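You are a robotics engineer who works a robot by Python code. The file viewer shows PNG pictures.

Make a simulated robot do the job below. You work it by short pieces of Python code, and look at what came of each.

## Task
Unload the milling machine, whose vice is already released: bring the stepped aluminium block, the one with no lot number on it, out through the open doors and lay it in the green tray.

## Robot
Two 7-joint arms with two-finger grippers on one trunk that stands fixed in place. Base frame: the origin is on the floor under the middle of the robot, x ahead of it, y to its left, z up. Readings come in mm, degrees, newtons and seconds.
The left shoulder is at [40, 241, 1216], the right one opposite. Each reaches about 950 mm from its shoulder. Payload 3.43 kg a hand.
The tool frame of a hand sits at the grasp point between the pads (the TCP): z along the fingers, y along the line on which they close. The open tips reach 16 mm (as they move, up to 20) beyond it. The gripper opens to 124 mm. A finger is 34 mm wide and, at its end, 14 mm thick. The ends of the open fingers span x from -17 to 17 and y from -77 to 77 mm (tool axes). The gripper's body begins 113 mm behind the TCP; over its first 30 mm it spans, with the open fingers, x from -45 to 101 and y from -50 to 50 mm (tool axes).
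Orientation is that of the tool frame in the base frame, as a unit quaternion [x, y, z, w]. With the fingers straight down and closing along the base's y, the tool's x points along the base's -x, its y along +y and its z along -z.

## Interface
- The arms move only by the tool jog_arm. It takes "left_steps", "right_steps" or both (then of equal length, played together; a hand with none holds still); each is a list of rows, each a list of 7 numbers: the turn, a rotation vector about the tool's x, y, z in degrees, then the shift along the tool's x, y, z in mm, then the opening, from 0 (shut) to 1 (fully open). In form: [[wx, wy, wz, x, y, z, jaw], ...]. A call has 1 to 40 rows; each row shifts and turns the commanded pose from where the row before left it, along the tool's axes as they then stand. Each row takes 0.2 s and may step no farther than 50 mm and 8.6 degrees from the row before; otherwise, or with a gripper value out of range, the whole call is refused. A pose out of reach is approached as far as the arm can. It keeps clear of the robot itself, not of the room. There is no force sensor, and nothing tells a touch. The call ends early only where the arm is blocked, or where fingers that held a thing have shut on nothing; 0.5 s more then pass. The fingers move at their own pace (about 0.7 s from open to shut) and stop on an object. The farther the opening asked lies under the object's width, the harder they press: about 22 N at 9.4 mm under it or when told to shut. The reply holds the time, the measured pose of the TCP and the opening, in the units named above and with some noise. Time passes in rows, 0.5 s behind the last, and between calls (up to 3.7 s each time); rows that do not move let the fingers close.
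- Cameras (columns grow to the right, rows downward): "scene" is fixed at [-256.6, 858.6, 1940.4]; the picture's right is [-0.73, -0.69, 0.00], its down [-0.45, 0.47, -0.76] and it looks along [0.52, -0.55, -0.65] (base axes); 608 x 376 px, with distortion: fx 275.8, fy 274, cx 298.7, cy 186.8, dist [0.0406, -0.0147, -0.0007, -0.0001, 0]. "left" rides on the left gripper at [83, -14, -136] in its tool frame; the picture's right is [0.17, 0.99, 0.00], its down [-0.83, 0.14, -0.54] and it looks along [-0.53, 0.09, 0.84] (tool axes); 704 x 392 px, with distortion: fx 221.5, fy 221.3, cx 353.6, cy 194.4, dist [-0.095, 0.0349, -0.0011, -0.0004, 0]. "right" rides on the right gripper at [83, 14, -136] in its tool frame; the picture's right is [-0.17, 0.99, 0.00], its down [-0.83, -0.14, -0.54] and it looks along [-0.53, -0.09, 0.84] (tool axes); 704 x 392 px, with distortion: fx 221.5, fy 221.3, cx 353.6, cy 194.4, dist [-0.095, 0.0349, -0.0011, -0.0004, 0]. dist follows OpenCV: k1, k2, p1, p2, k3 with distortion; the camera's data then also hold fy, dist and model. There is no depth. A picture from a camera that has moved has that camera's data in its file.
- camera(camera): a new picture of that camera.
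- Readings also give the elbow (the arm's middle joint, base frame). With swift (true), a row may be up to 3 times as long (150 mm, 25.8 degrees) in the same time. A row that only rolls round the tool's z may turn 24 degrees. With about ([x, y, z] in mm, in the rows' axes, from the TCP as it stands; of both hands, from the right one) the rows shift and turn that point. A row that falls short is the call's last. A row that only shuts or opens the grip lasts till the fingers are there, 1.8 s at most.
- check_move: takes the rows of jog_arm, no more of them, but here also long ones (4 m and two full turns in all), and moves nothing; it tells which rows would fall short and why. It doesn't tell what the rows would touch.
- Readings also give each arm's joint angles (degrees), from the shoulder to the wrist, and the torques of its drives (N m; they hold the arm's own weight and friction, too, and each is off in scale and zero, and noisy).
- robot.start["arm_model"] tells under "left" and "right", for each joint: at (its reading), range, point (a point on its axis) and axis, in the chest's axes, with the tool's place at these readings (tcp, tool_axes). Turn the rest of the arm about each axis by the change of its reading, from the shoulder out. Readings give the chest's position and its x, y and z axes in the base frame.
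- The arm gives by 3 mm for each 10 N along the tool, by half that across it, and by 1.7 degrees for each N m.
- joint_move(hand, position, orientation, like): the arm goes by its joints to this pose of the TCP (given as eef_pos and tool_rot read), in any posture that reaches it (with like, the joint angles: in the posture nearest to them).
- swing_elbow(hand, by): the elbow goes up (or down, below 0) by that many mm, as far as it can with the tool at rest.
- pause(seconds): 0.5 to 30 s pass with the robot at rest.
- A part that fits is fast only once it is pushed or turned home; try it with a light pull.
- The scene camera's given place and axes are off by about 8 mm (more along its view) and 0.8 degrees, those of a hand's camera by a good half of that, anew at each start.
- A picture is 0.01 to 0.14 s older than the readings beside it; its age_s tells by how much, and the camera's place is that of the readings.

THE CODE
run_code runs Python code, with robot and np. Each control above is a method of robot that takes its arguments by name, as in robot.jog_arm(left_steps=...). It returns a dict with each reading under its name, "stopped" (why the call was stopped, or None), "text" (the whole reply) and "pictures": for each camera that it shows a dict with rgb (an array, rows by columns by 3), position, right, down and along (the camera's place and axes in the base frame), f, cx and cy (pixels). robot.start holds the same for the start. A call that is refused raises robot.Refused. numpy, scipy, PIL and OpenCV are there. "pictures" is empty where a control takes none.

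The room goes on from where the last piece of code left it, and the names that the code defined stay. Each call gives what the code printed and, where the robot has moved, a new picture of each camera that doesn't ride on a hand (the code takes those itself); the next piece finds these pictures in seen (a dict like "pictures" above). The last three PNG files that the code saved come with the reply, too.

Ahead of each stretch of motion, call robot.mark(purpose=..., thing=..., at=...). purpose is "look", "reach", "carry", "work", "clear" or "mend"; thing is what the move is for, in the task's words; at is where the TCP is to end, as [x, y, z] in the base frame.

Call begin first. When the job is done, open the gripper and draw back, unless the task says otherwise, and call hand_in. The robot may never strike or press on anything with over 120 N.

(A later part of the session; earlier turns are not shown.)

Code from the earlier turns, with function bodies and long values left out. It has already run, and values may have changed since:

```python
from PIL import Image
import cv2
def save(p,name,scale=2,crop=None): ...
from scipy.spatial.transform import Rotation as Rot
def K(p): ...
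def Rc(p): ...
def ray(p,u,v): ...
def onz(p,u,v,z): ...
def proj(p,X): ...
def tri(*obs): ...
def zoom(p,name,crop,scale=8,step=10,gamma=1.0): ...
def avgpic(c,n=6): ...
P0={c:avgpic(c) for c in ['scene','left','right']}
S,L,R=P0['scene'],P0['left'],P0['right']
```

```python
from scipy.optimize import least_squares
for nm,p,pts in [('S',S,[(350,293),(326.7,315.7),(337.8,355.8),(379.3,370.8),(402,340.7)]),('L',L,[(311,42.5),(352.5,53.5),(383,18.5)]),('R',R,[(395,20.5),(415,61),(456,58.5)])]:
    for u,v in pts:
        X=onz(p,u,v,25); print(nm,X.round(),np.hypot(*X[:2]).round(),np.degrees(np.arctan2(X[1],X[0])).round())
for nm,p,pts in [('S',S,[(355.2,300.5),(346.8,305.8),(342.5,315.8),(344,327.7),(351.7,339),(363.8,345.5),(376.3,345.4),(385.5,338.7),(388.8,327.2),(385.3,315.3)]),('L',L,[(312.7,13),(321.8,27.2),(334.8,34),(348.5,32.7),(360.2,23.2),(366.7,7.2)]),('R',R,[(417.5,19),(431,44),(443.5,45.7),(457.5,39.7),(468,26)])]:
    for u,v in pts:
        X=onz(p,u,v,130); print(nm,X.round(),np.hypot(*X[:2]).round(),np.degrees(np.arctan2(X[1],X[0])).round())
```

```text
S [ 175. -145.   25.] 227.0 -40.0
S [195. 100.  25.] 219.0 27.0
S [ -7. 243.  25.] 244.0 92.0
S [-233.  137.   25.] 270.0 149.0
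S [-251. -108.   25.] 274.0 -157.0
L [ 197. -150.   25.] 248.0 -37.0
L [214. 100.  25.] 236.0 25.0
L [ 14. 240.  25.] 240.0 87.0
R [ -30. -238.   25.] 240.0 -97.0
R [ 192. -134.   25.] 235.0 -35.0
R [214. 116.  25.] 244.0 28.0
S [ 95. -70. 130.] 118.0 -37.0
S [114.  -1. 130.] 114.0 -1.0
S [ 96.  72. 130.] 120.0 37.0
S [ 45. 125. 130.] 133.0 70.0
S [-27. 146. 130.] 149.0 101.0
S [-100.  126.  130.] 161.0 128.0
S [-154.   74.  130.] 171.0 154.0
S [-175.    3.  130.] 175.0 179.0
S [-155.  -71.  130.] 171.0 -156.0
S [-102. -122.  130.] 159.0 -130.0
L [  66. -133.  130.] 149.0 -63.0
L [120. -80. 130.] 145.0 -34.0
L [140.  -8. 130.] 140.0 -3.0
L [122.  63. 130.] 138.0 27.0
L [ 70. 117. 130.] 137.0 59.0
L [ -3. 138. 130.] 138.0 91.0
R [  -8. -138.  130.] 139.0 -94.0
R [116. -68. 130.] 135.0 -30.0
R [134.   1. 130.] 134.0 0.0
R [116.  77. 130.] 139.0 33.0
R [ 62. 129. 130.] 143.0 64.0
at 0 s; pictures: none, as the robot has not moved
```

```python
cams={'S':S,'L':L,'R':R}
OBS={
'b1':dict(S=(335.7,145.8),L=(164.2,179.3),R=(418,226.5)),
'b2':dict(S=(351.5,143.5),L=(124.3,157.3),R=(390.2,217)),
'b3':dict(S=(365.2,142),L=(82.3,133.4),R=(363,207.2)),
'b4':dict(S=(379,140),L=(23,103),R=(333.5,196.5)),
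't1':dict(L=(129.5,202.5),R=(428,254.3)),
't2':dict(S=(353.2,127.1),L=(78,178),R=(397,244.3)),
't3':dict(S=(367.8,125.4),L=(7,148.5),R=(364.7,233.8)),
't4':dict(S=(382.3,123.6),R=(330.6,222.8)),
'hole':dict(S=(360,107),R=(363.3,284.3)),
'tab':dict(S=(284.3,239.5),L=(380.5,133.7),R=(575,127)),
'trA':dict(S=(265.5,264.8),L=(439.8,126)),
'trB':dict(S=(247,318.5),L=(518.5,99.5)),
'trC':dict(S=(172.3,301),L=(516.5,184)),
'trD':dict(S=(200.5,252),R=(670,166.5)),
'drw':dict(S=(342.7,253),L=(295.3,65.5),R=(436,88)),
}
bolts={'S':[(-30,350,293),(30,326.7,315.7),(90,337.8,355.8),(150,379.3,370.8),(210,402,340.7)],'L':[(-30,311,42.5),(30,352.5,53.5),(90,383,18.5)],'R':[(-90,395,20.5),(-30,415,61),(30,456,58.5)]}
holes={'S':[(a,)+p for a,p in zip(range(-30,270,30),[(355.2,300.5),(346.8,305.8),(342.5,315.8),(344,327.7),(351.7,339),(363.8,345.5),(376.3,345.4),(385.5,338.7),(388.8,327.2),(385.3,315.3)])],
'L':[(a,)+p for a,p in zip(range(-60,270,30),[(312.7,13),(321.8,27.2),(334.8,34),(348.5,32.7),(360.2,23.2),(366.7,7.2)])],
'R':[(a,)+p for a,p in zip([-90,-30,0,30,60],[(417.5,19),(431,44),(443.5,45.7),(457.5,39.7),(468,26)])]}
def adj(p,d):
    # d in camera axes: rot(deg), shift(mm)
    q=dict(p); M=Rc(p); U,_,Vt=np.linalg.svd(M); M=U@Vt
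    M2=M@Rot.from_rotvec(np.radians(d[:3])).as_matrix()
    q['right'],q['down'],q['along']=M2.T; q['position']=p['position']+M@d[3:6]; return q
names=list(OBS)
X0=np.concatenate([tri(*[(cams[c],)+uv for c,uv in OBS[n].items()])[0] for n in names])
def res(x,verbose=False):
    cs={c:adj(cams[c],x[6*i:6*i+6]) for i,c in enumerate(cams)}
    r=list(x[0:3]/0.5)+list(x[3:6]/[5,5,9])
    for i in (1,2): r+=list(x[6*i:6*i+3]/0.35)+list(x[6*i+3:6*i+6]/3)
    rb,zb,rh,zh,cx,cy=x[18:24]; r+=[(zb-25)/15,cx/3,cy/1]
    for j,n in enumerate(names):
        for c,uv in OBS[n].items():
            e=proj(cs[c],x[24+3*j:27+3*j])[0]-uv; r+=list(e/0.6)
            if verbose: print(n,c,e.round(1),x[24+3*j:27+3*j].round())
    for D,rr,zz in((bolts,rb,zb),(holes,rh,zh)):
        for c in D:
            for a,u,v in D[c]:
                e=proj(cs[c],[cx+rr*np.cos(np.radians(a)),cy+rr*np.sin(np.radians(a)),zz])[0]-(u,v); r+=list(e/0.7)
                if verbose: print(a,c,e.round(1),end='; ')
    return np.array(r)
sol=least_squares(res,np.r_[np.zeros(18),245,25,140,130,0,0,X0],loss='soft_l1')
res(sol.x,True); print(); print(sol.x[:24].reshape(4,6).round(2))
CAL={c:sol.x[6*i:6*i+6] for i,c in enumerate(cams)}
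Sa,La,Ra=[adj(cams[c],CAL[c]) for c in 'SLR']
print('FL top',tri((Sa,344.3,90.2),(Ra,389.5,339)))
print('FR top',tri((Sa,367.3,87.7),(Ra,334,328)))
print('FL bot',tri((Sa,344.3,93.8),(Ra,388,328)))
print('FR bot',tri((Sa,367.3,91),(Ra,334.5,317)))
```

```text
b1 S [0.1 0.1] [ 618. -369. 1014.]
b1 L [-0.1  0.2] [ 618. -369. 1014.]
b1 R [ 0.  -0.2] [ 618. -369. 1014.]
b2 S [ 0.1 -0.1] [ 561. -456. 1018.]
b2 L [ 0.1 -0.1] [ 561. -456. 1018.]
b2 R [-0.   0.1] [ 561. -456. 1018.]
b3 S [ 0.  -0.2] [ 512. -535. 1015.]
b3 L [ 0.  -0.1] [ 512. -535. 1015.]
b3 R [-0.  0.] [ 512. -535. 1015.]
b4 S [-0.2  0.3] [ 462. -615. 1012.]
b4 L [-0.  -0.1] [ 462. -615. 1012.]
b4 R [0.  0.2] [ 462. -615. 1012.]
t1 L [-0.1  0.3] [ 618. -369. 1132.]
t1 R [-0.  -0.3] [ 618. -369. 1132.]
t2 S [ 0.1 -0. ] [ 564. -454. 1132.]
t2 L [ 0.  -0.1] [ 564. -454. 1132.]
t2 R [-0.   0.1] [ 564. -454. 1132.]
t3 S [ 0.1 -0.1] [ 513. -535. 1131.]
t3 L [ 0.1 -0.2] [ 513. -535. 1131.]
t3 R [0.  0.4] [ 513. -535. 1131.]
t4 S [0.1 0.1] [ 462. -614. 1131.]
t4 R [0. 0.] [ 462. -614. 1131.]
hole S [-0.1 -0.4] [ 600. -553. 1219.]
hole R [-0.  -0.1] [ 600. -553. 1219.]
tab S [-0.1 -0.5] [443. 253. 799.]
tab L [0.2 0.1] [443. 253. 799.]
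tab R [-0.2 -0.3] [443. 253. 799.]
trA S [0.7 0.3] [373. 433. 830.]
trA L [0.1 0.4] [373. 433. 830.]
trB S [-0.3 -0.1] [239. 647. 837.]
trB L [-0.  -0.2] [239. 647. 837.]
trC S [-0.3 -0.2] [519. 815. 838.]
trC L [-0.  -0.3] [519. 815. 838.]
trD S [0.4 0.6] [648. 608. 837.]
trD R [0.1 0.5] [648. 608. 837.]
drw S [0.2 0.1] [ 310. -133.  424.]
drw L [-0. -0.] [ 310. -133.  424.]
drw R [0.1 0.2] [ 310. -133.  424.]
-30 S [-2.3  1.6]; 30 S [-0.6  3.4]; 90 S [2.2 2.7]; 150 S [ 2.  -0.6]; 210 S [-0.4 -2.1]; -30 L [2.3 2.4]; 30 L [ 2.  -0.3]; 90 L [ 0.1 -3.1]; -90 R [-0.4  3.7]; -30 R [2.3 1.1]; 30 R [ 1.6 -2.6]; -30 S [ 0.2 -0.2]; 0 S [-0.2 -0. ]; 30 S [-0.1 -0.1]; 60 S [0. 0.]; 90 S [-0.  -0.2]; 120 S [-0.2 -0.1]; 150 S [-0.2 -0.1]; 180 S [-0.2 -0.2]; 210 S [-0.2  0.2]; 240 S [ 0.2 -0. ]; -60 L [-0.4 -0. ]; -30 L [-0.5 -0.1]; 0 L [-0.4  0.2]; 30 L [-0.2  0.1]; 60 L [-0.2  0.1]; 90 L [-0.3  0.3]; -90 R [-0.5 -0.6]; -30 R [-0.3 -0.4]; 0 R [ 0.3 -0.1]; 30 R [-0.3 -0.3]; 60 R [-0.2  0.2]; 
[[ 3.7000e-01 -8.5000e-01 -4.4000e-01  9.2000e-01 -1.7800e+00  1.0100e+00]
 [-8.0000e-02  7.6000e-01 -4.4000e-01  1.0500e+00 -1.7100e+00  1.4100e+00]
 [-3.2000e-01  2.1000e-01 -2.2000e-01 -7.3000e-01  4.3300e+00  6.0000e-02]
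 [ 2.4459e+02  3.0820e+01  1.4424e+02  1.3547e+02 -1.4800e+00  8.0000e-02]]
FL top (array([ 694.7, -505.3, 1311.6]), [2.9, 2.9])
FR top (array([ 613. , -624.4, 1313.9]), [2.3, 2.3])
FL bot (array([ 692. , -506. , 1288.4]), [1.1, 1.1])
FR bot (array([ 608.5, -624. , 1293.1]), [0.3, 0.3])
at 0 s; pictures: none, as the robot has not moved
```

```python
def res(x,verbose=False):
    cs={c:adj(cams[c],x[6*i:6*i+6]) for i,c in enumerate(cams)}
    r=list(x[0:3]/0.5)+list(x[3:6]/[5,5,9])
    for i in (1,2): r+=list(x[6*i:6*i+3]/0.35)+list(x[6*i+3:6*i+6]/3)
    rb,zb,rh,zh,cx,cy=x[18:24]; r+=[(zb-25)/15,cx/1,cy/1]
    for j,n in enumerate(names):
        for c,uv in OBS[n].items():
            e=proj(cs[c],x[24+3*j:27+3*j])[0]-uv; r+=list(e/0.4)
        if verbose: print(n,x[24+3*j:27+3*j].round())
    for D,rr,zz,off in((bolts,rb,zb,x[-1]),(holes,rh,zh,0)):
        for c in D:
            for a,u,v in D[c]:
                a=a+off
                e=proj(cs[c],[cx+rr*np.cos(np.radians(a)),cy+rr*np.sin(np.radians(a)),zz])[0]-(u,v); r+=list(e/0.4)
    return np.array(r)
sol=least_squares(res,np.r_[np.zeros(18),245,25,140,130,0,0,X0,0],loss='soft_l1')
print(np.abs(res(sol.x,True)).max()); np.set_printoptions(suppress=True,precision=3); print(sol.x[:24].reshape(4,6).round(2),sol.x[-1])
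CAL={c:sol.x[6*i:6*i+6] for i,c in enumerate(cams)}
Sa,La,Ra=[adj(cams[c],CAL[c]) for c in 'SLR']
print('FL top',tri((Sa,344.3,90.2),(Ra,389.5,339)))
print('FR top',tri((Sa,367.3,87.7),(Ra,334,328)))
print('FL bot',tri((Sa,344.3,93.8),(Ra,388,328)))
print('FR bot',tri((Sa,367.3,91),(Ra,334.5,317)))
def stretch(p,lo,hi): return (np.clip((p['rgb'].astype(float)-lo)/(hi-lo),0,1)*255).astype(np.uint8)
S2=avgpic('scene',20);R2=avgpic('right',20)
zoom(stretch(S2,70,190),'a.png',(330,72,380,112),22,5)
zoom(stretch(R2,60,190),'b.png',(305,295,405,360),13,5)
zoom(L,'c.png',(480,0,650,130),7)
```

```text
b1 [ 615. -373. 1016.]
b2 [ 557. -460. 1020.]
b3 [ 507. -538. 1018.]
b4 [ 456. -617. 1015.]
t1 [ 615. -373. 1134.]
t2 [ 560. -457. 1134.]
t3 [ 508. -537. 1134.]
t4 [ 456. -615. 1134.]
hole [ 594. -556. 1221.]
tab [445. 249. 799.]
trA [375. 430. 832.]
trB [244. 644. 836.]
trC [525. 811. 837.]
trD [653. 603. 836.]
drw [ 309. -136.  425.]
2.162904392673042
[[  0.48  -0.61  -0.11  -2.14  -1.83   2.47]
 [ -0.21   0.35  -0.16   2.07  -2.77   1.1 ]
 [ -0.24  -0.01   0.06  -1.3    3.4    0.01]
 [245.18  43.76 143.98 136.63  -0.13  -0.  ]] -4.397878372799051
FL top (array([ 688.7, -509.4, 1313.3]), [2.0, 2.0])
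FR top (array([ 605.7, -626.6, 1316.1]), [1.6, 1.6])
FL bot (array([ 686. , -510.1, 1290.1]), [0.2, 0.2])
FR bot (array([ 601.2, -626.1, 1295.4]), [0.3, 0.3])
at 0 s; pictures: a.png, b.png, c.png
```

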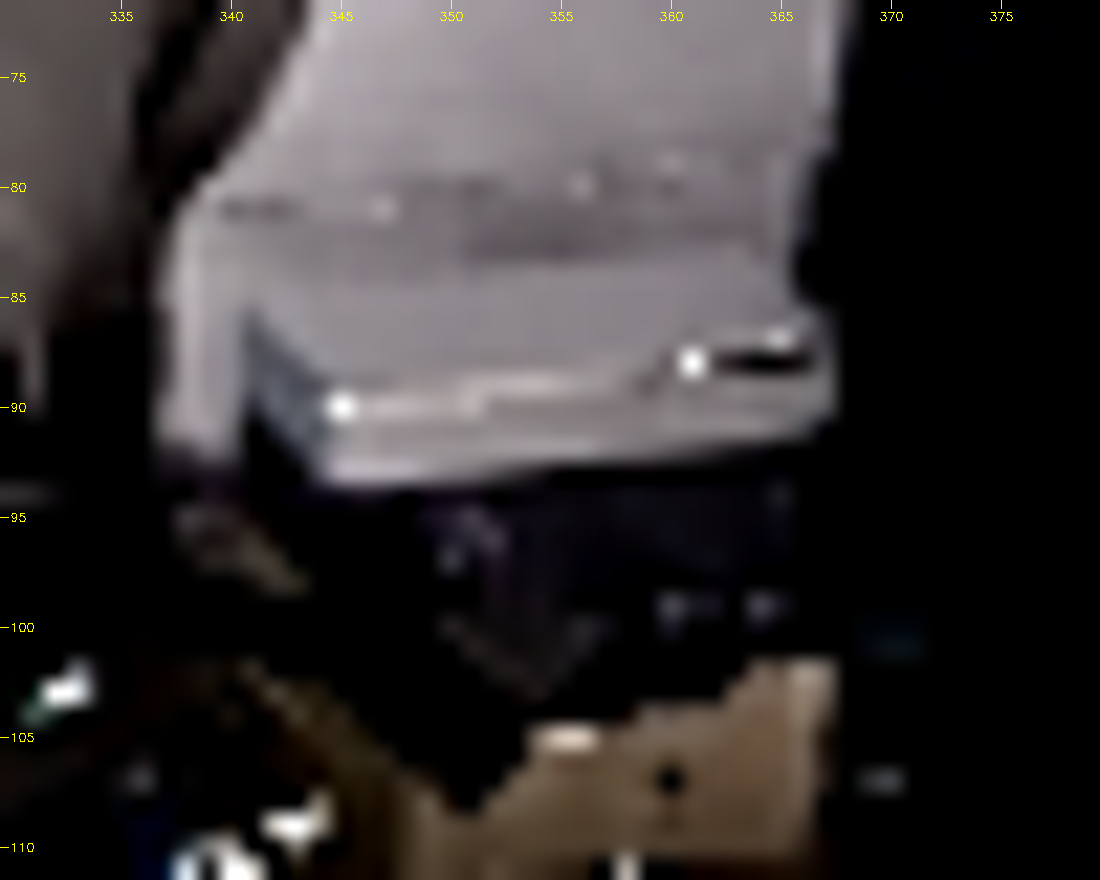

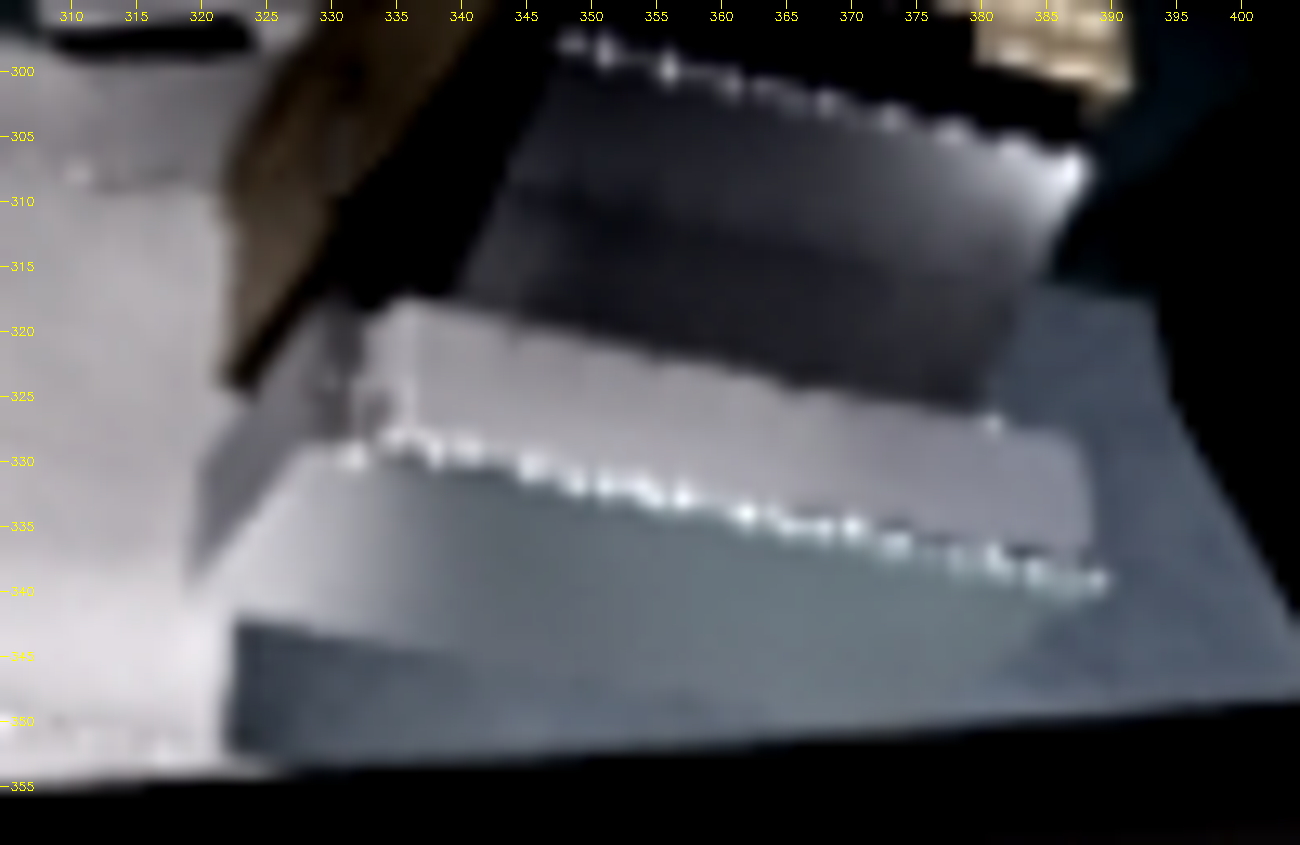

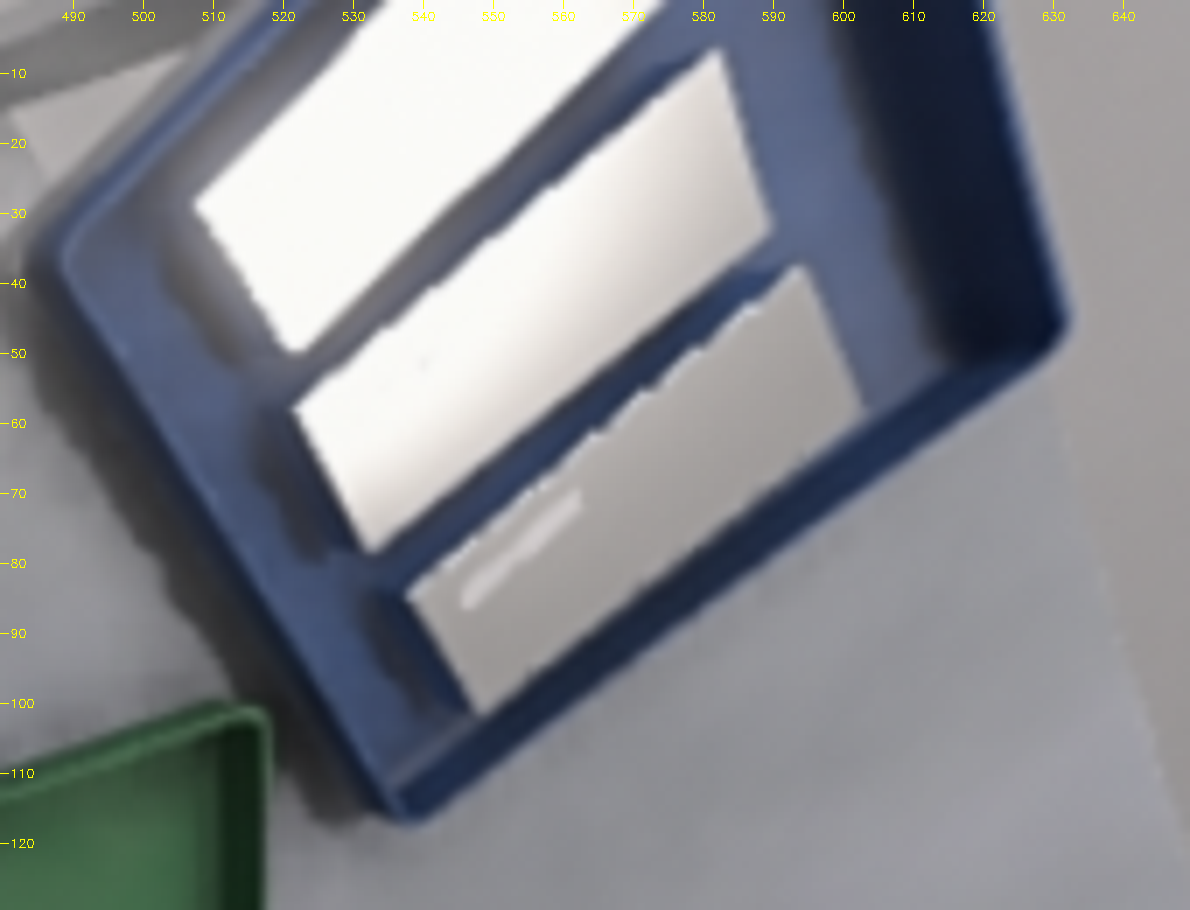

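```python
yaw=np.arctan2(-(615-456),(617-373)); print(np.degrees(yaw))
eD=np.array([np.cos(yaw),np.sin(yaw),0]); eW=np.array([-np.sin(yaw),np.cos(yaw),0]); eZ=np.array([0,0,1.])
MM=np.array([eD,eW,eZ])
def m(X): return (MM@np.array(X)).round(1)
def b(X): return MM.T@np.array(X,float)
print('shoulders',m([40,241,1216]),m([40,-241,1216]),'tcp',m([314,130,1416]),m([195,-512,1415]))
for n,uv in dict(FL=(389.5,339),FR=(335,328),n1=(332,330),n2=(328,329),BR=(319,339.5),bk=(322.5,342.3),bk2=(340,345),l=(381,347)).items(): print(n,m(onz(Ra,*uv,1315)))
for n,uv in dict(FL=(344.3,90.2),FR=(367.3,87.7),BL=(340.5,85),BR=(363,82.7)).items(): print(n,m(onz(Sa,*uv,1317)))
a=[tri((Sa,254.2,333.5),(La,533,79)),tri((Sa,274,328.7),(La,521,58)),tri((Sa,279.7,373.5),(La,582.5,6.5)),tri((Sa,226,342.5),(La,548,102)),tri((Sa,246.7,337),(La,537.5,84.5))]
print(a,np.linalg.norm(a[0][0]-a[1][0]),np.linalg.norm(a[2][0]-a[1][0]),np.linalg.norm(a[3][0]-a[4][0]))
for n,o in dict(ldoor_bot=((Sa,274.5,227.5),(La,345,163),(Ra,512,163)),lhandle_bot=((Sa,264,209),(La,366,187),(Ra,572,183)),lhandle_top=((Sa,253,115),(La,383,381)),rhandle_bot=((Sa,454,178),(Ra,258,20)),lpost=((Sa,255,243),(La,379.5,166.5),(Ra,545,157)),lpost2=((Sa,235,247),(La,396,183)),hous_tl=((Sa,419,89),(Ra,218,264)),hous_tr=((Sa,455.5,85),(Ra,25,218)),vice_fr=((Sa,367.5,101.5),(Ra,346,290.5)),hole=((Sa,360,107),(Ra,363.3,284.3))).items():
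    X,e=tri(*o); print(n,X,m(X),e)
X=onz(Ra,287,52,800);print('rdoor',X,m(X))
for n in ['tab','trA','trB','trC','trD']:
    j=names.index(n); print(n,m(sol.x[24+3*j:27+3*j]))
o,d=ray(Sa,379,6)
for D in (800,850,900,950,1000,1100):
    t=(D-eD@o)/(eD@d); print('nozzle',m(o+t*d))
zoom(S2,'a.png',(280,0,400,50),10)
zoom(S2,'b.png',(400,0,608,230),5,20,0.7)
```

```text
-33.08984798382132
shoulders [ -98.1  223.8 1216. ] [ 165.1 -180.1 1216. ] tcp [ 192.1  280.3 1416. ] [ 442.9 -322.5 1415. ]
FL [ 856.1  -50.5 1315. ]
FR [ 854.5 -190.4 1315. ]
n1 [ 866.3 -193.2 1315. ]
n2 [ 865.5 -203.1 1315. ]
BR [ 925.7 -204.7 1315. ]
bk [ 937.  -192.1 1315. ]
bk2 [ 933.6 -147.5 1315. ]
l [ 904.3  -48.1 1315. ]
FL [ 840.8  -45.3 1317. ]
FR [ 843.3 -191.6 1317. ]
BL [ 925.9  -51.9 1317. ]
BR [ 927.6 -199.8 1317. ]
[(array([181.9, 659.2, 831.7]), [1.4, 1.4]), (array([140.4, 594.6, 828.2]), [0.1, 0.1]), (array([ 16.4, 680. , 830.6]), [0.1, 0.1]), (array([232.7, 750. , 829.7]), [0.1, 0.1]), (array([193.3, 685.6, 828.1]), [0.6, 0.6])] 76.86130365795263 150.58193782788157 75.51344251191304
ldoor_bot [641.1 151.4 656.4] [454.5 476.9 656.4] [0.3, 0.8, 0.5]
lhandle_bot [618.6 228.6 888.7] [393.5 529.3 888.7] [0.8, 5.6, 6.0]
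lhandle_top [ 613.1  229.6 1438.4] [ 388.3  527.1 1438.4] [2.4, 2.4]
rhandle_bot [  -8.  -717.3  898.7] [ 384.9 -605.3  898.7] [6.6, 6.6]
lpost [636.2 306.9 651.6] [365.5 604.5 651.6] [1.7, 2.4, 0.7]
lpost2 [704.2 402.9 646.6] [370.  722.  646.6] [1.5, 1.5]
hous_tl [ 347.1 -753.  1335.6] [ 701.9 -441.4 1335.6] [0.5, 0.5]
hous_tr [ 221.5 -956.5 1333.4] [ 707.8 -680.4 1333.4] [1.0, 1.0]
vice_fr [ 570.7 -594.9 1248.9] [ 802.9 -186.8 1248.9] [0.5, 0.5]
hole [ 593.7 -556.3 1220.2] [ 801.1 -141.9 1220.2] [1.1, 1.1]
rdoor [  70.675 -691.081  800.   ] [ 436.5 -540.4  800. ]
tab [237.  452.2 798.6]
trA [ 79.9 565.1 831.8]
trB [-147.2  673.2  836.4]
trC [ -3.  965.6 837.4]
trD [218.2 861.4 836.1]
nozzle [ 800.  -161.5 1731.5]
nozzle [ 850.  -186.6 1724.4]
nozzle [ 900.  -211.7 1717.4]
nozzle [ 950.  -236.8 1710.3]
nozzle [1000.  -261.8 1703.3]
nozzle [1100.  -312.  1689.2]
at 0 s; pictures: a.png, b.png
```

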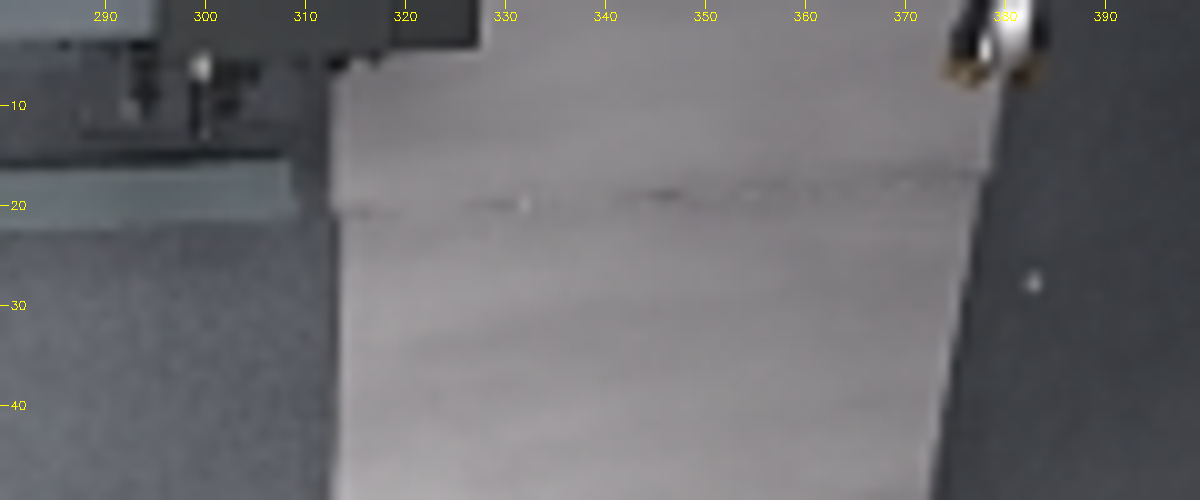

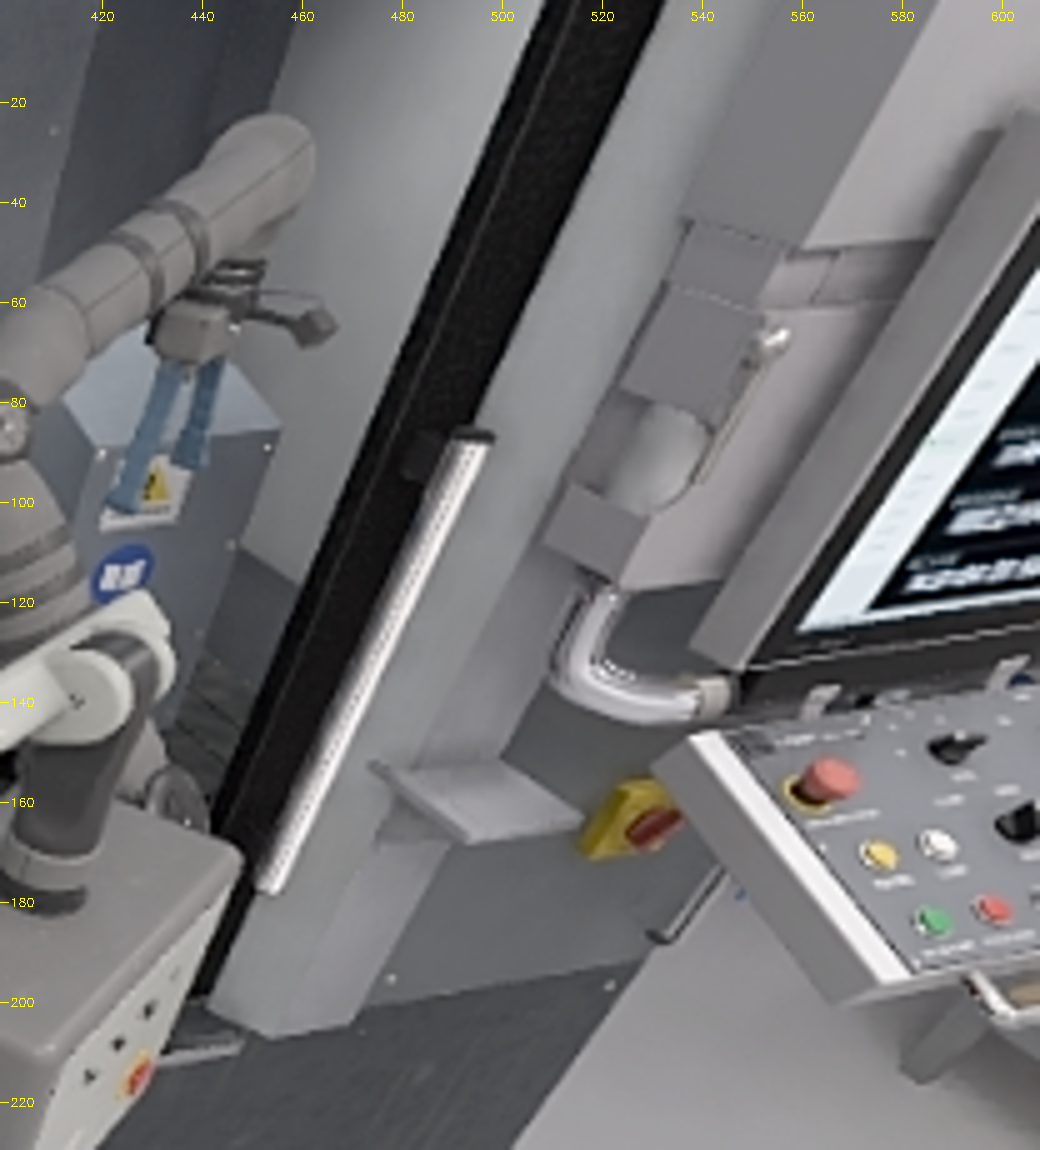

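```python
L2=avgpic('left',20)
zoom(R2,'a.png',(170,130,560,392),4,20,0.7)
zoom(L2,'b.png',(150,130,540,392),4,20,0.7)
zoom(S2,'c.png',(405,15,485,115),11,10,0.7)
```

```text
at 0 s; pictures: a.png, b.png, c.png
```

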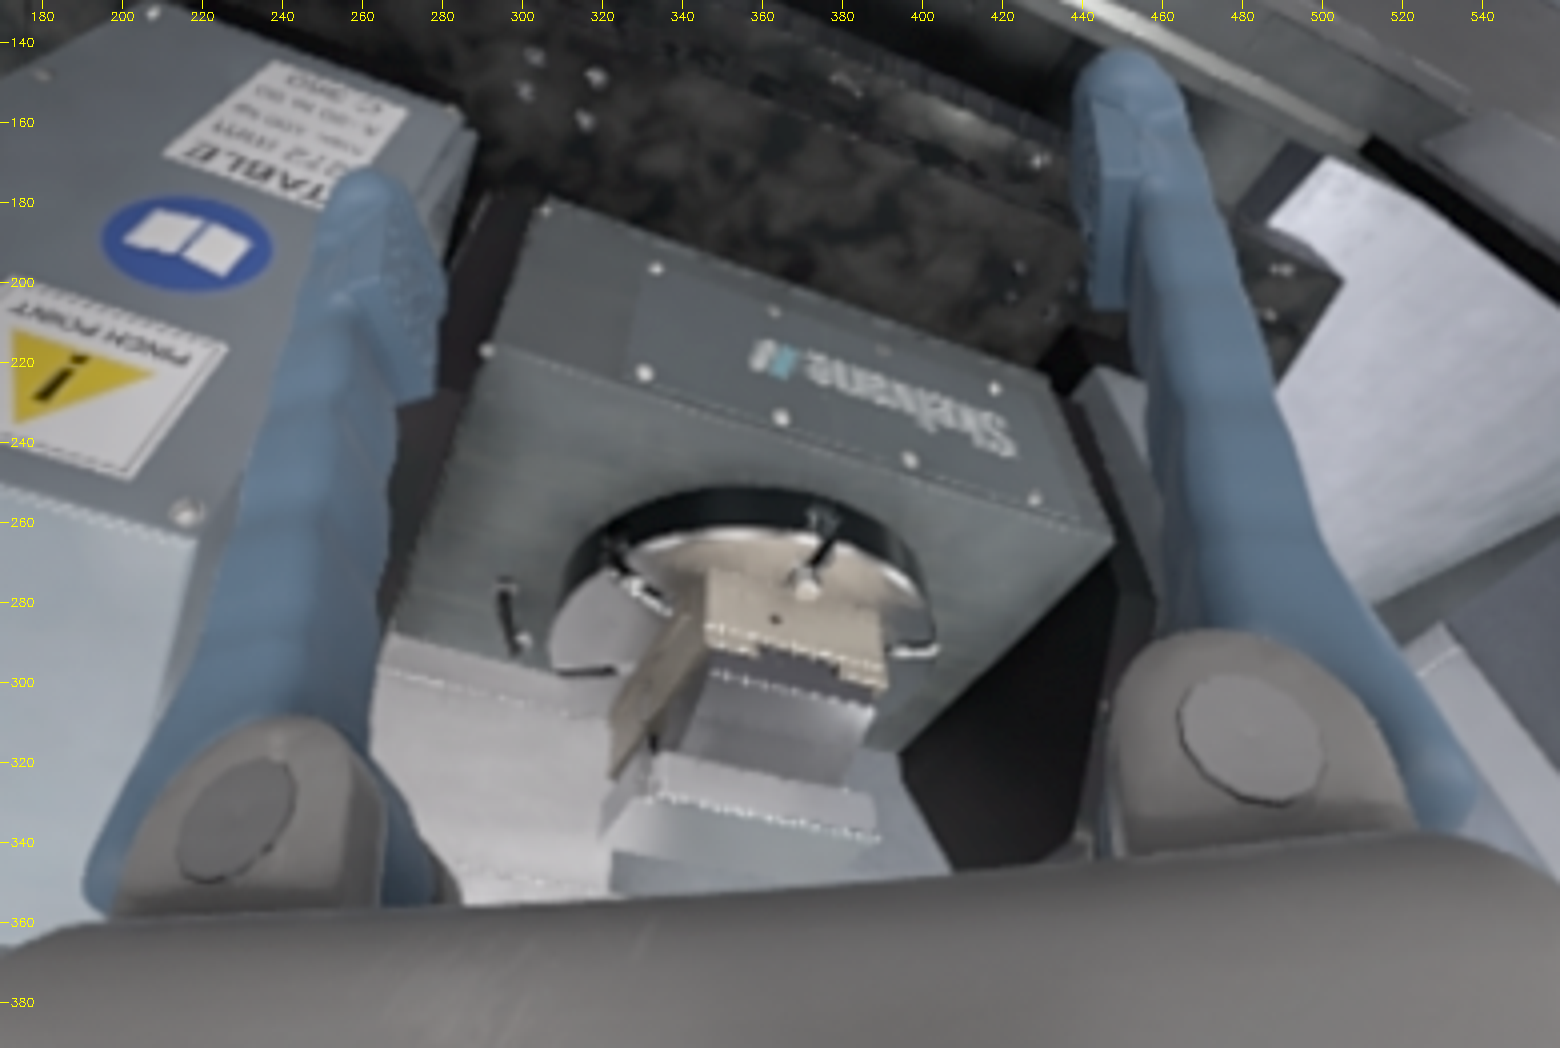

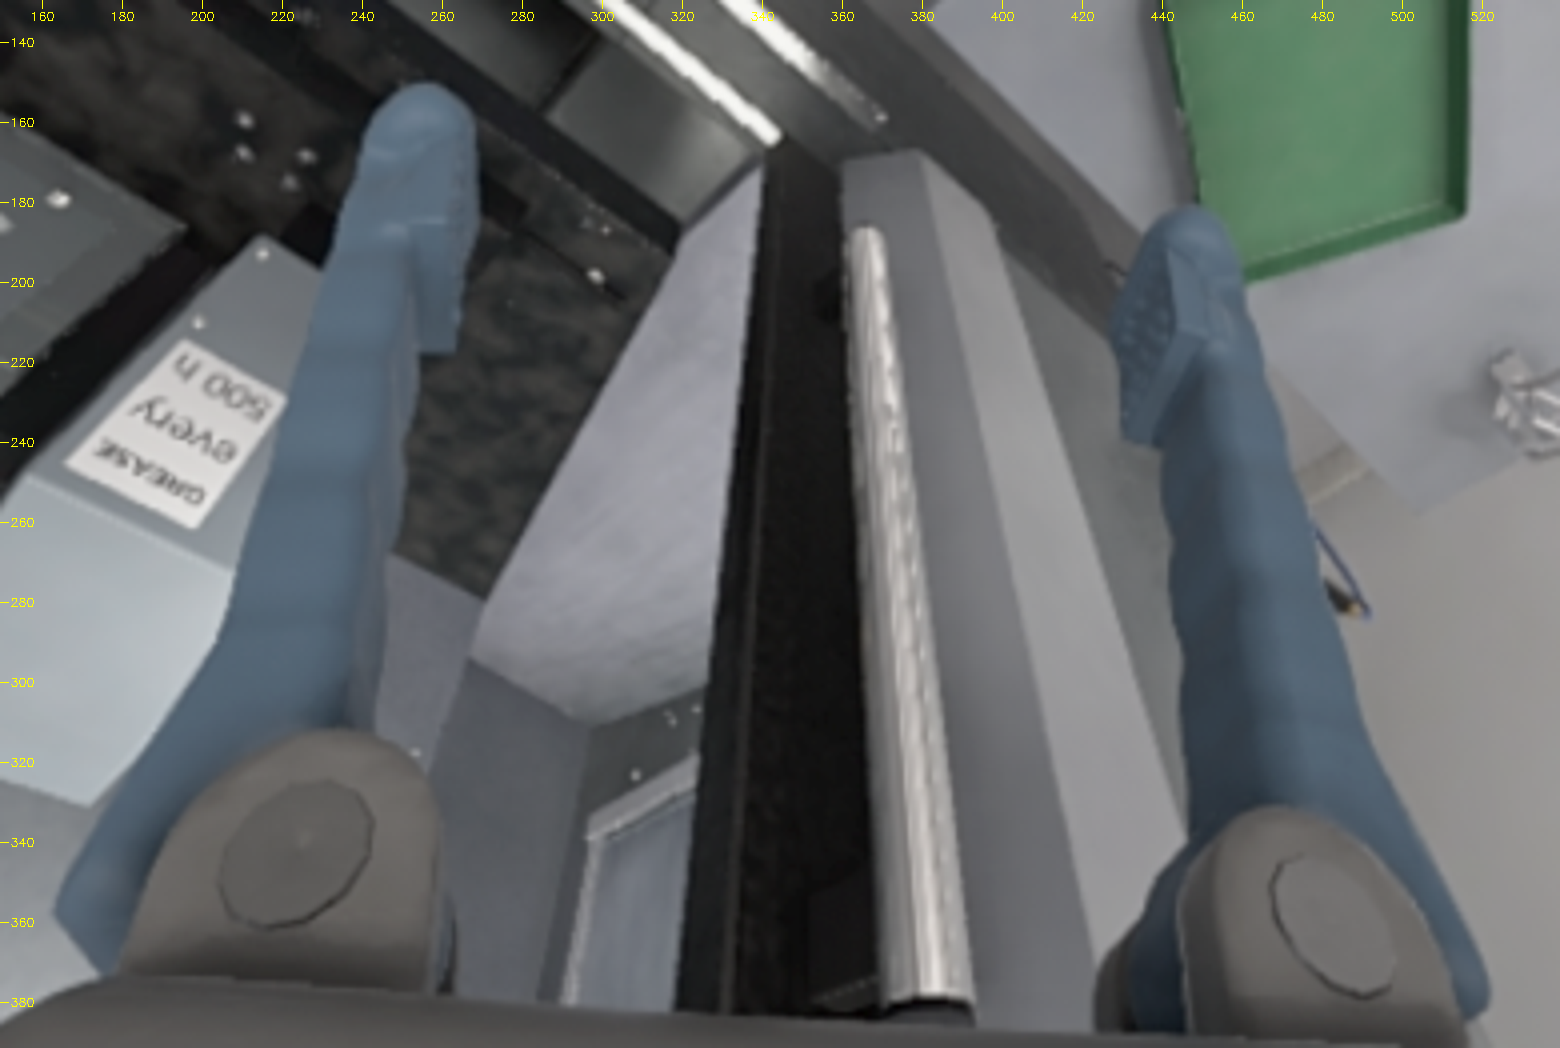

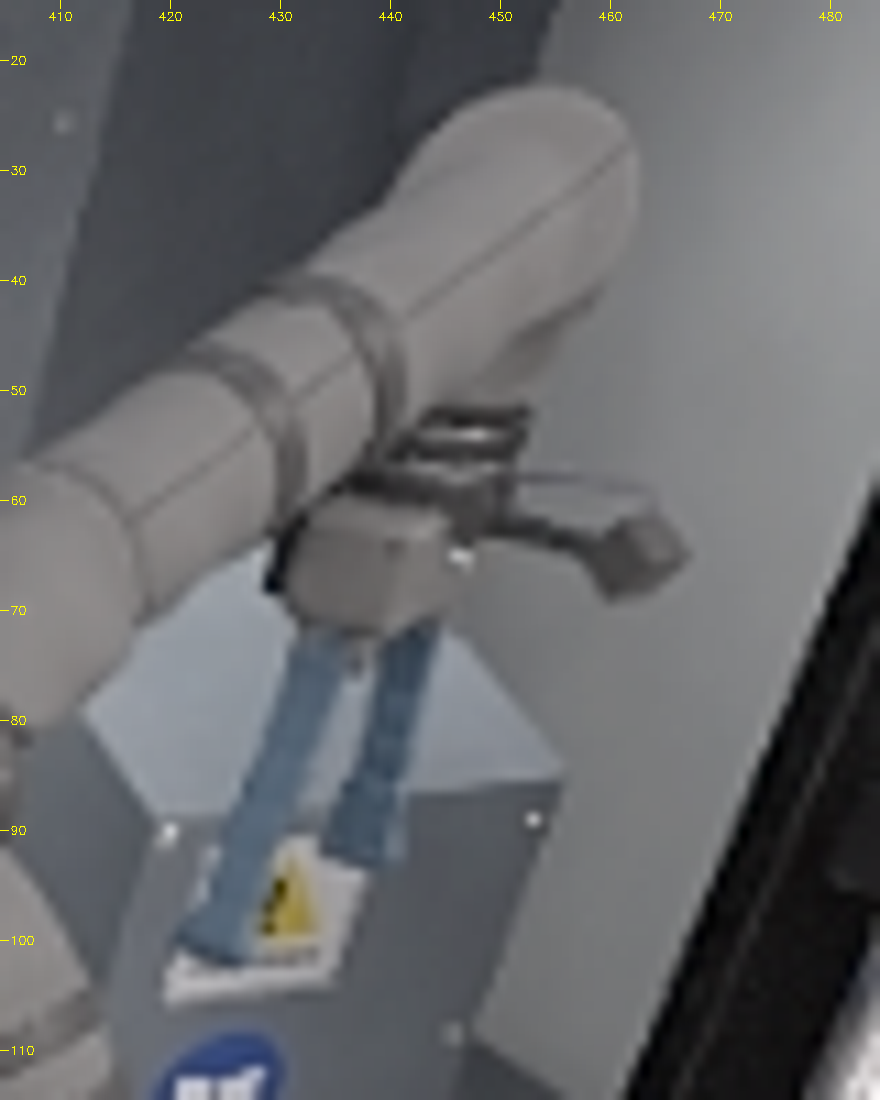

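```python
st=robot.start
def toolcam(p,pos,quat):
    Rt=Rot.from_quat(quat).as_matrix(); q=dict(p)
    q['position']=Rt.T@(p['position']-np.array(pos))
    for k in ['right','down','along']: q[k]=Rt.T@p[k]
    return q
def nomcam(side):
    s=1 if side=='left' else -1
    q=dict(P0[side]); q['position']=np.array([83,-14*s,-136.]); q['right']=np.array([0.1665*s,0.986,0]);q['down']=np.array([-0.830,0.140*s,-0.540]);q['along']=np.array([-0.5325,0.090*s,0.8417]); return q
TR=adj(nomcam('right'),CAL['R']);TL=adj(nomcam('left'),CAL['L'])
def rect(p,img,f,u0,u1,v0,v1,sc,name,step=10,gamma=0.7):
    us=np.arange(u0,u1,1/sc);vs=np.arange(v0,v1,1/sc);U,V=np.meshgrid(us,vs)
    X=f(U.ravel(),V.ravel()); uv=proj(p,X).reshape(len(vs),len(us),2).astype(np.float32)
    im=cv2.remap(img,uv[...,0],uv[...,1],cv2.INTER_CUBIC); im=(255*(im/255.)**gamma).astype(np.uint8)
    for x in range(-(-u0//step)*step,u1,step):
        for y in range(-(-v0//step)*step,v1,step): cv2.circle(im,(int((x-u0)*sc),int((y-v0)*sc)),1,(255,255,0),-1)
        cv2.putText(im,str(x),(int((x-u0)*sc)-12,12),0,0.4,(255,255,0),1)
    for y in range(-(-v0//step)*step,v1,step): cv2.putText(im,str(y),(2,int((y-v0)*sc)+4),0,0.4,(255,255,0),1)
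    Image.fromarray(im).save(name)
rect(TR,R2['rgb'],lambda u,v:np.c_[17+0*u,u,v],-100,100,-130,70,6,'a.png')
rect(TL,L2['rgb'],lambda u,v:np.c_[17+0*u,u,v],-100,100,-130,70,6,'b.png')
print('pivot -y',tri((TR,228.5,334.5),(TL,223.5,343)),'pivot +y',tri((TR,482.5,314.5),(TL,482.5,360.5)))
```

```text
pivot -y (array([  21.7,  -33.6, -110. ]), [0.3, 0.3]) pivot +y (array([  23. ,   34.6, -110.7]), [0.1, 0.1])
at 0 s; pictures: a.png, b.png
```

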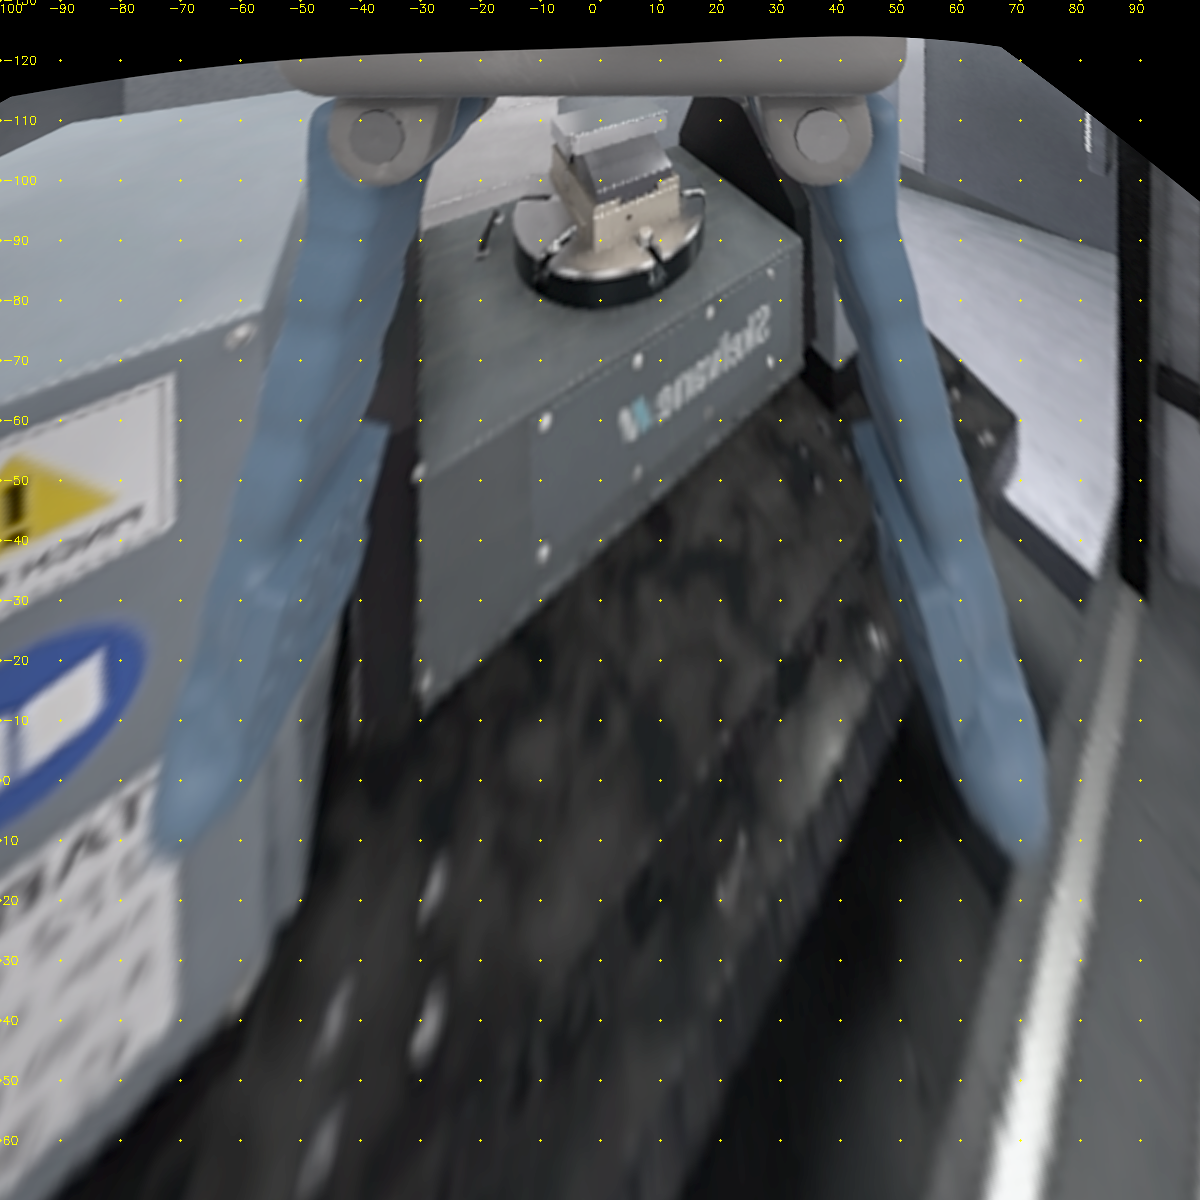

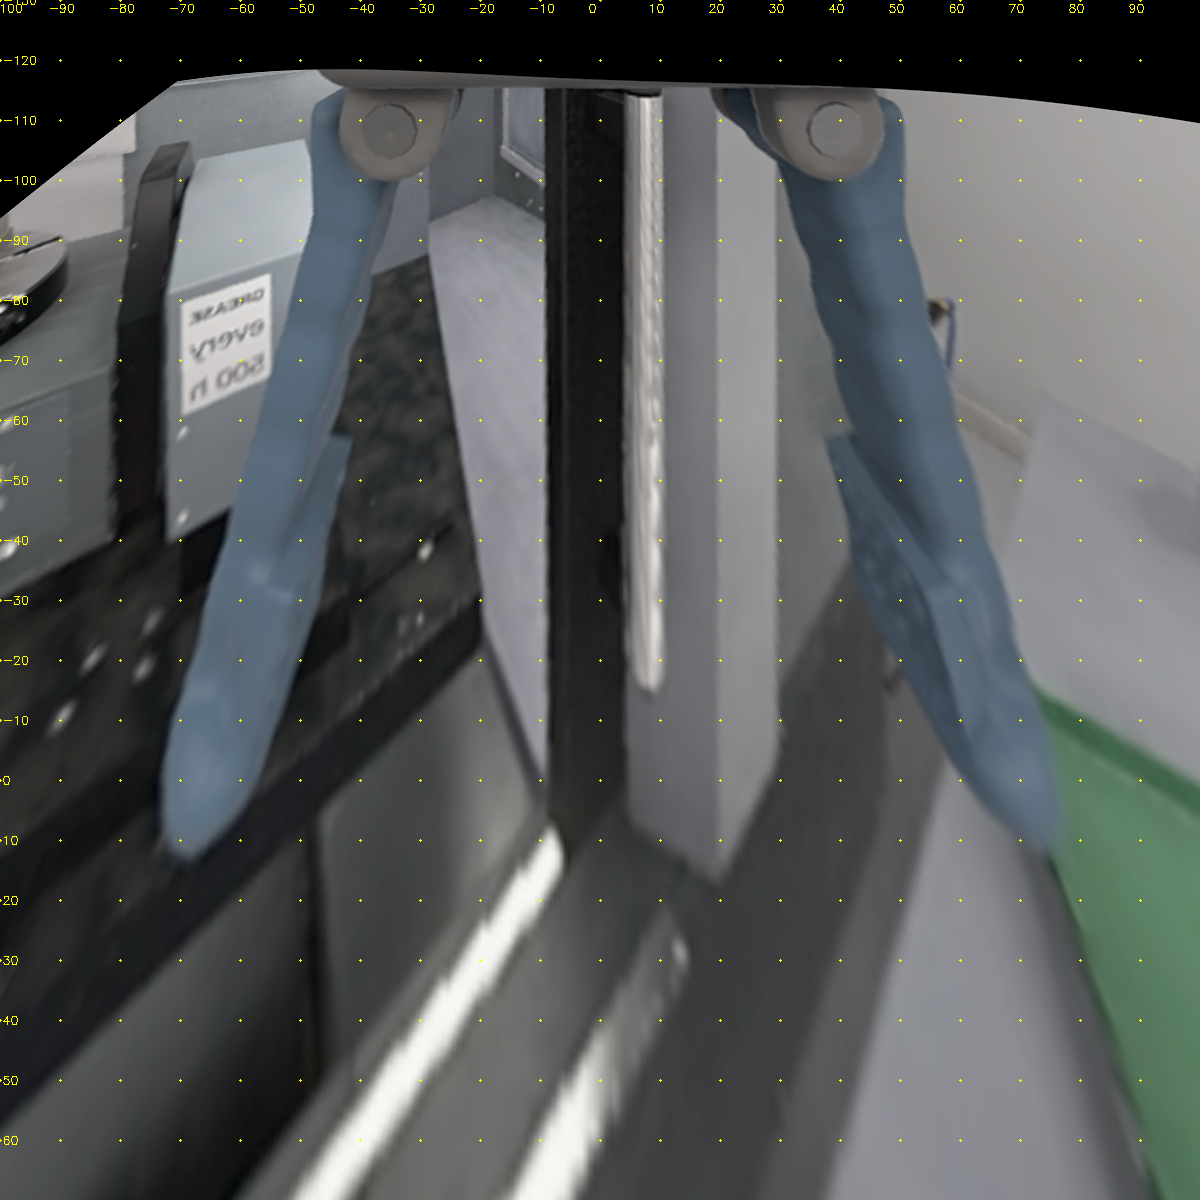

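```python
zoom(L2,'a.png',(0,170,280,392),5,10,0.7)
zoom(S2,'b.png',(270,80,350,170),11,10,0.7)
rect(Ra,R2['rgb'],lambda u,v:np.c_[802+0*u,-u,-v]@MM,20,240,-1360,-1170,5,'c.png',20,0.8)
```

```text
at 0 s; pictures: a.png, b.png, c.png
```

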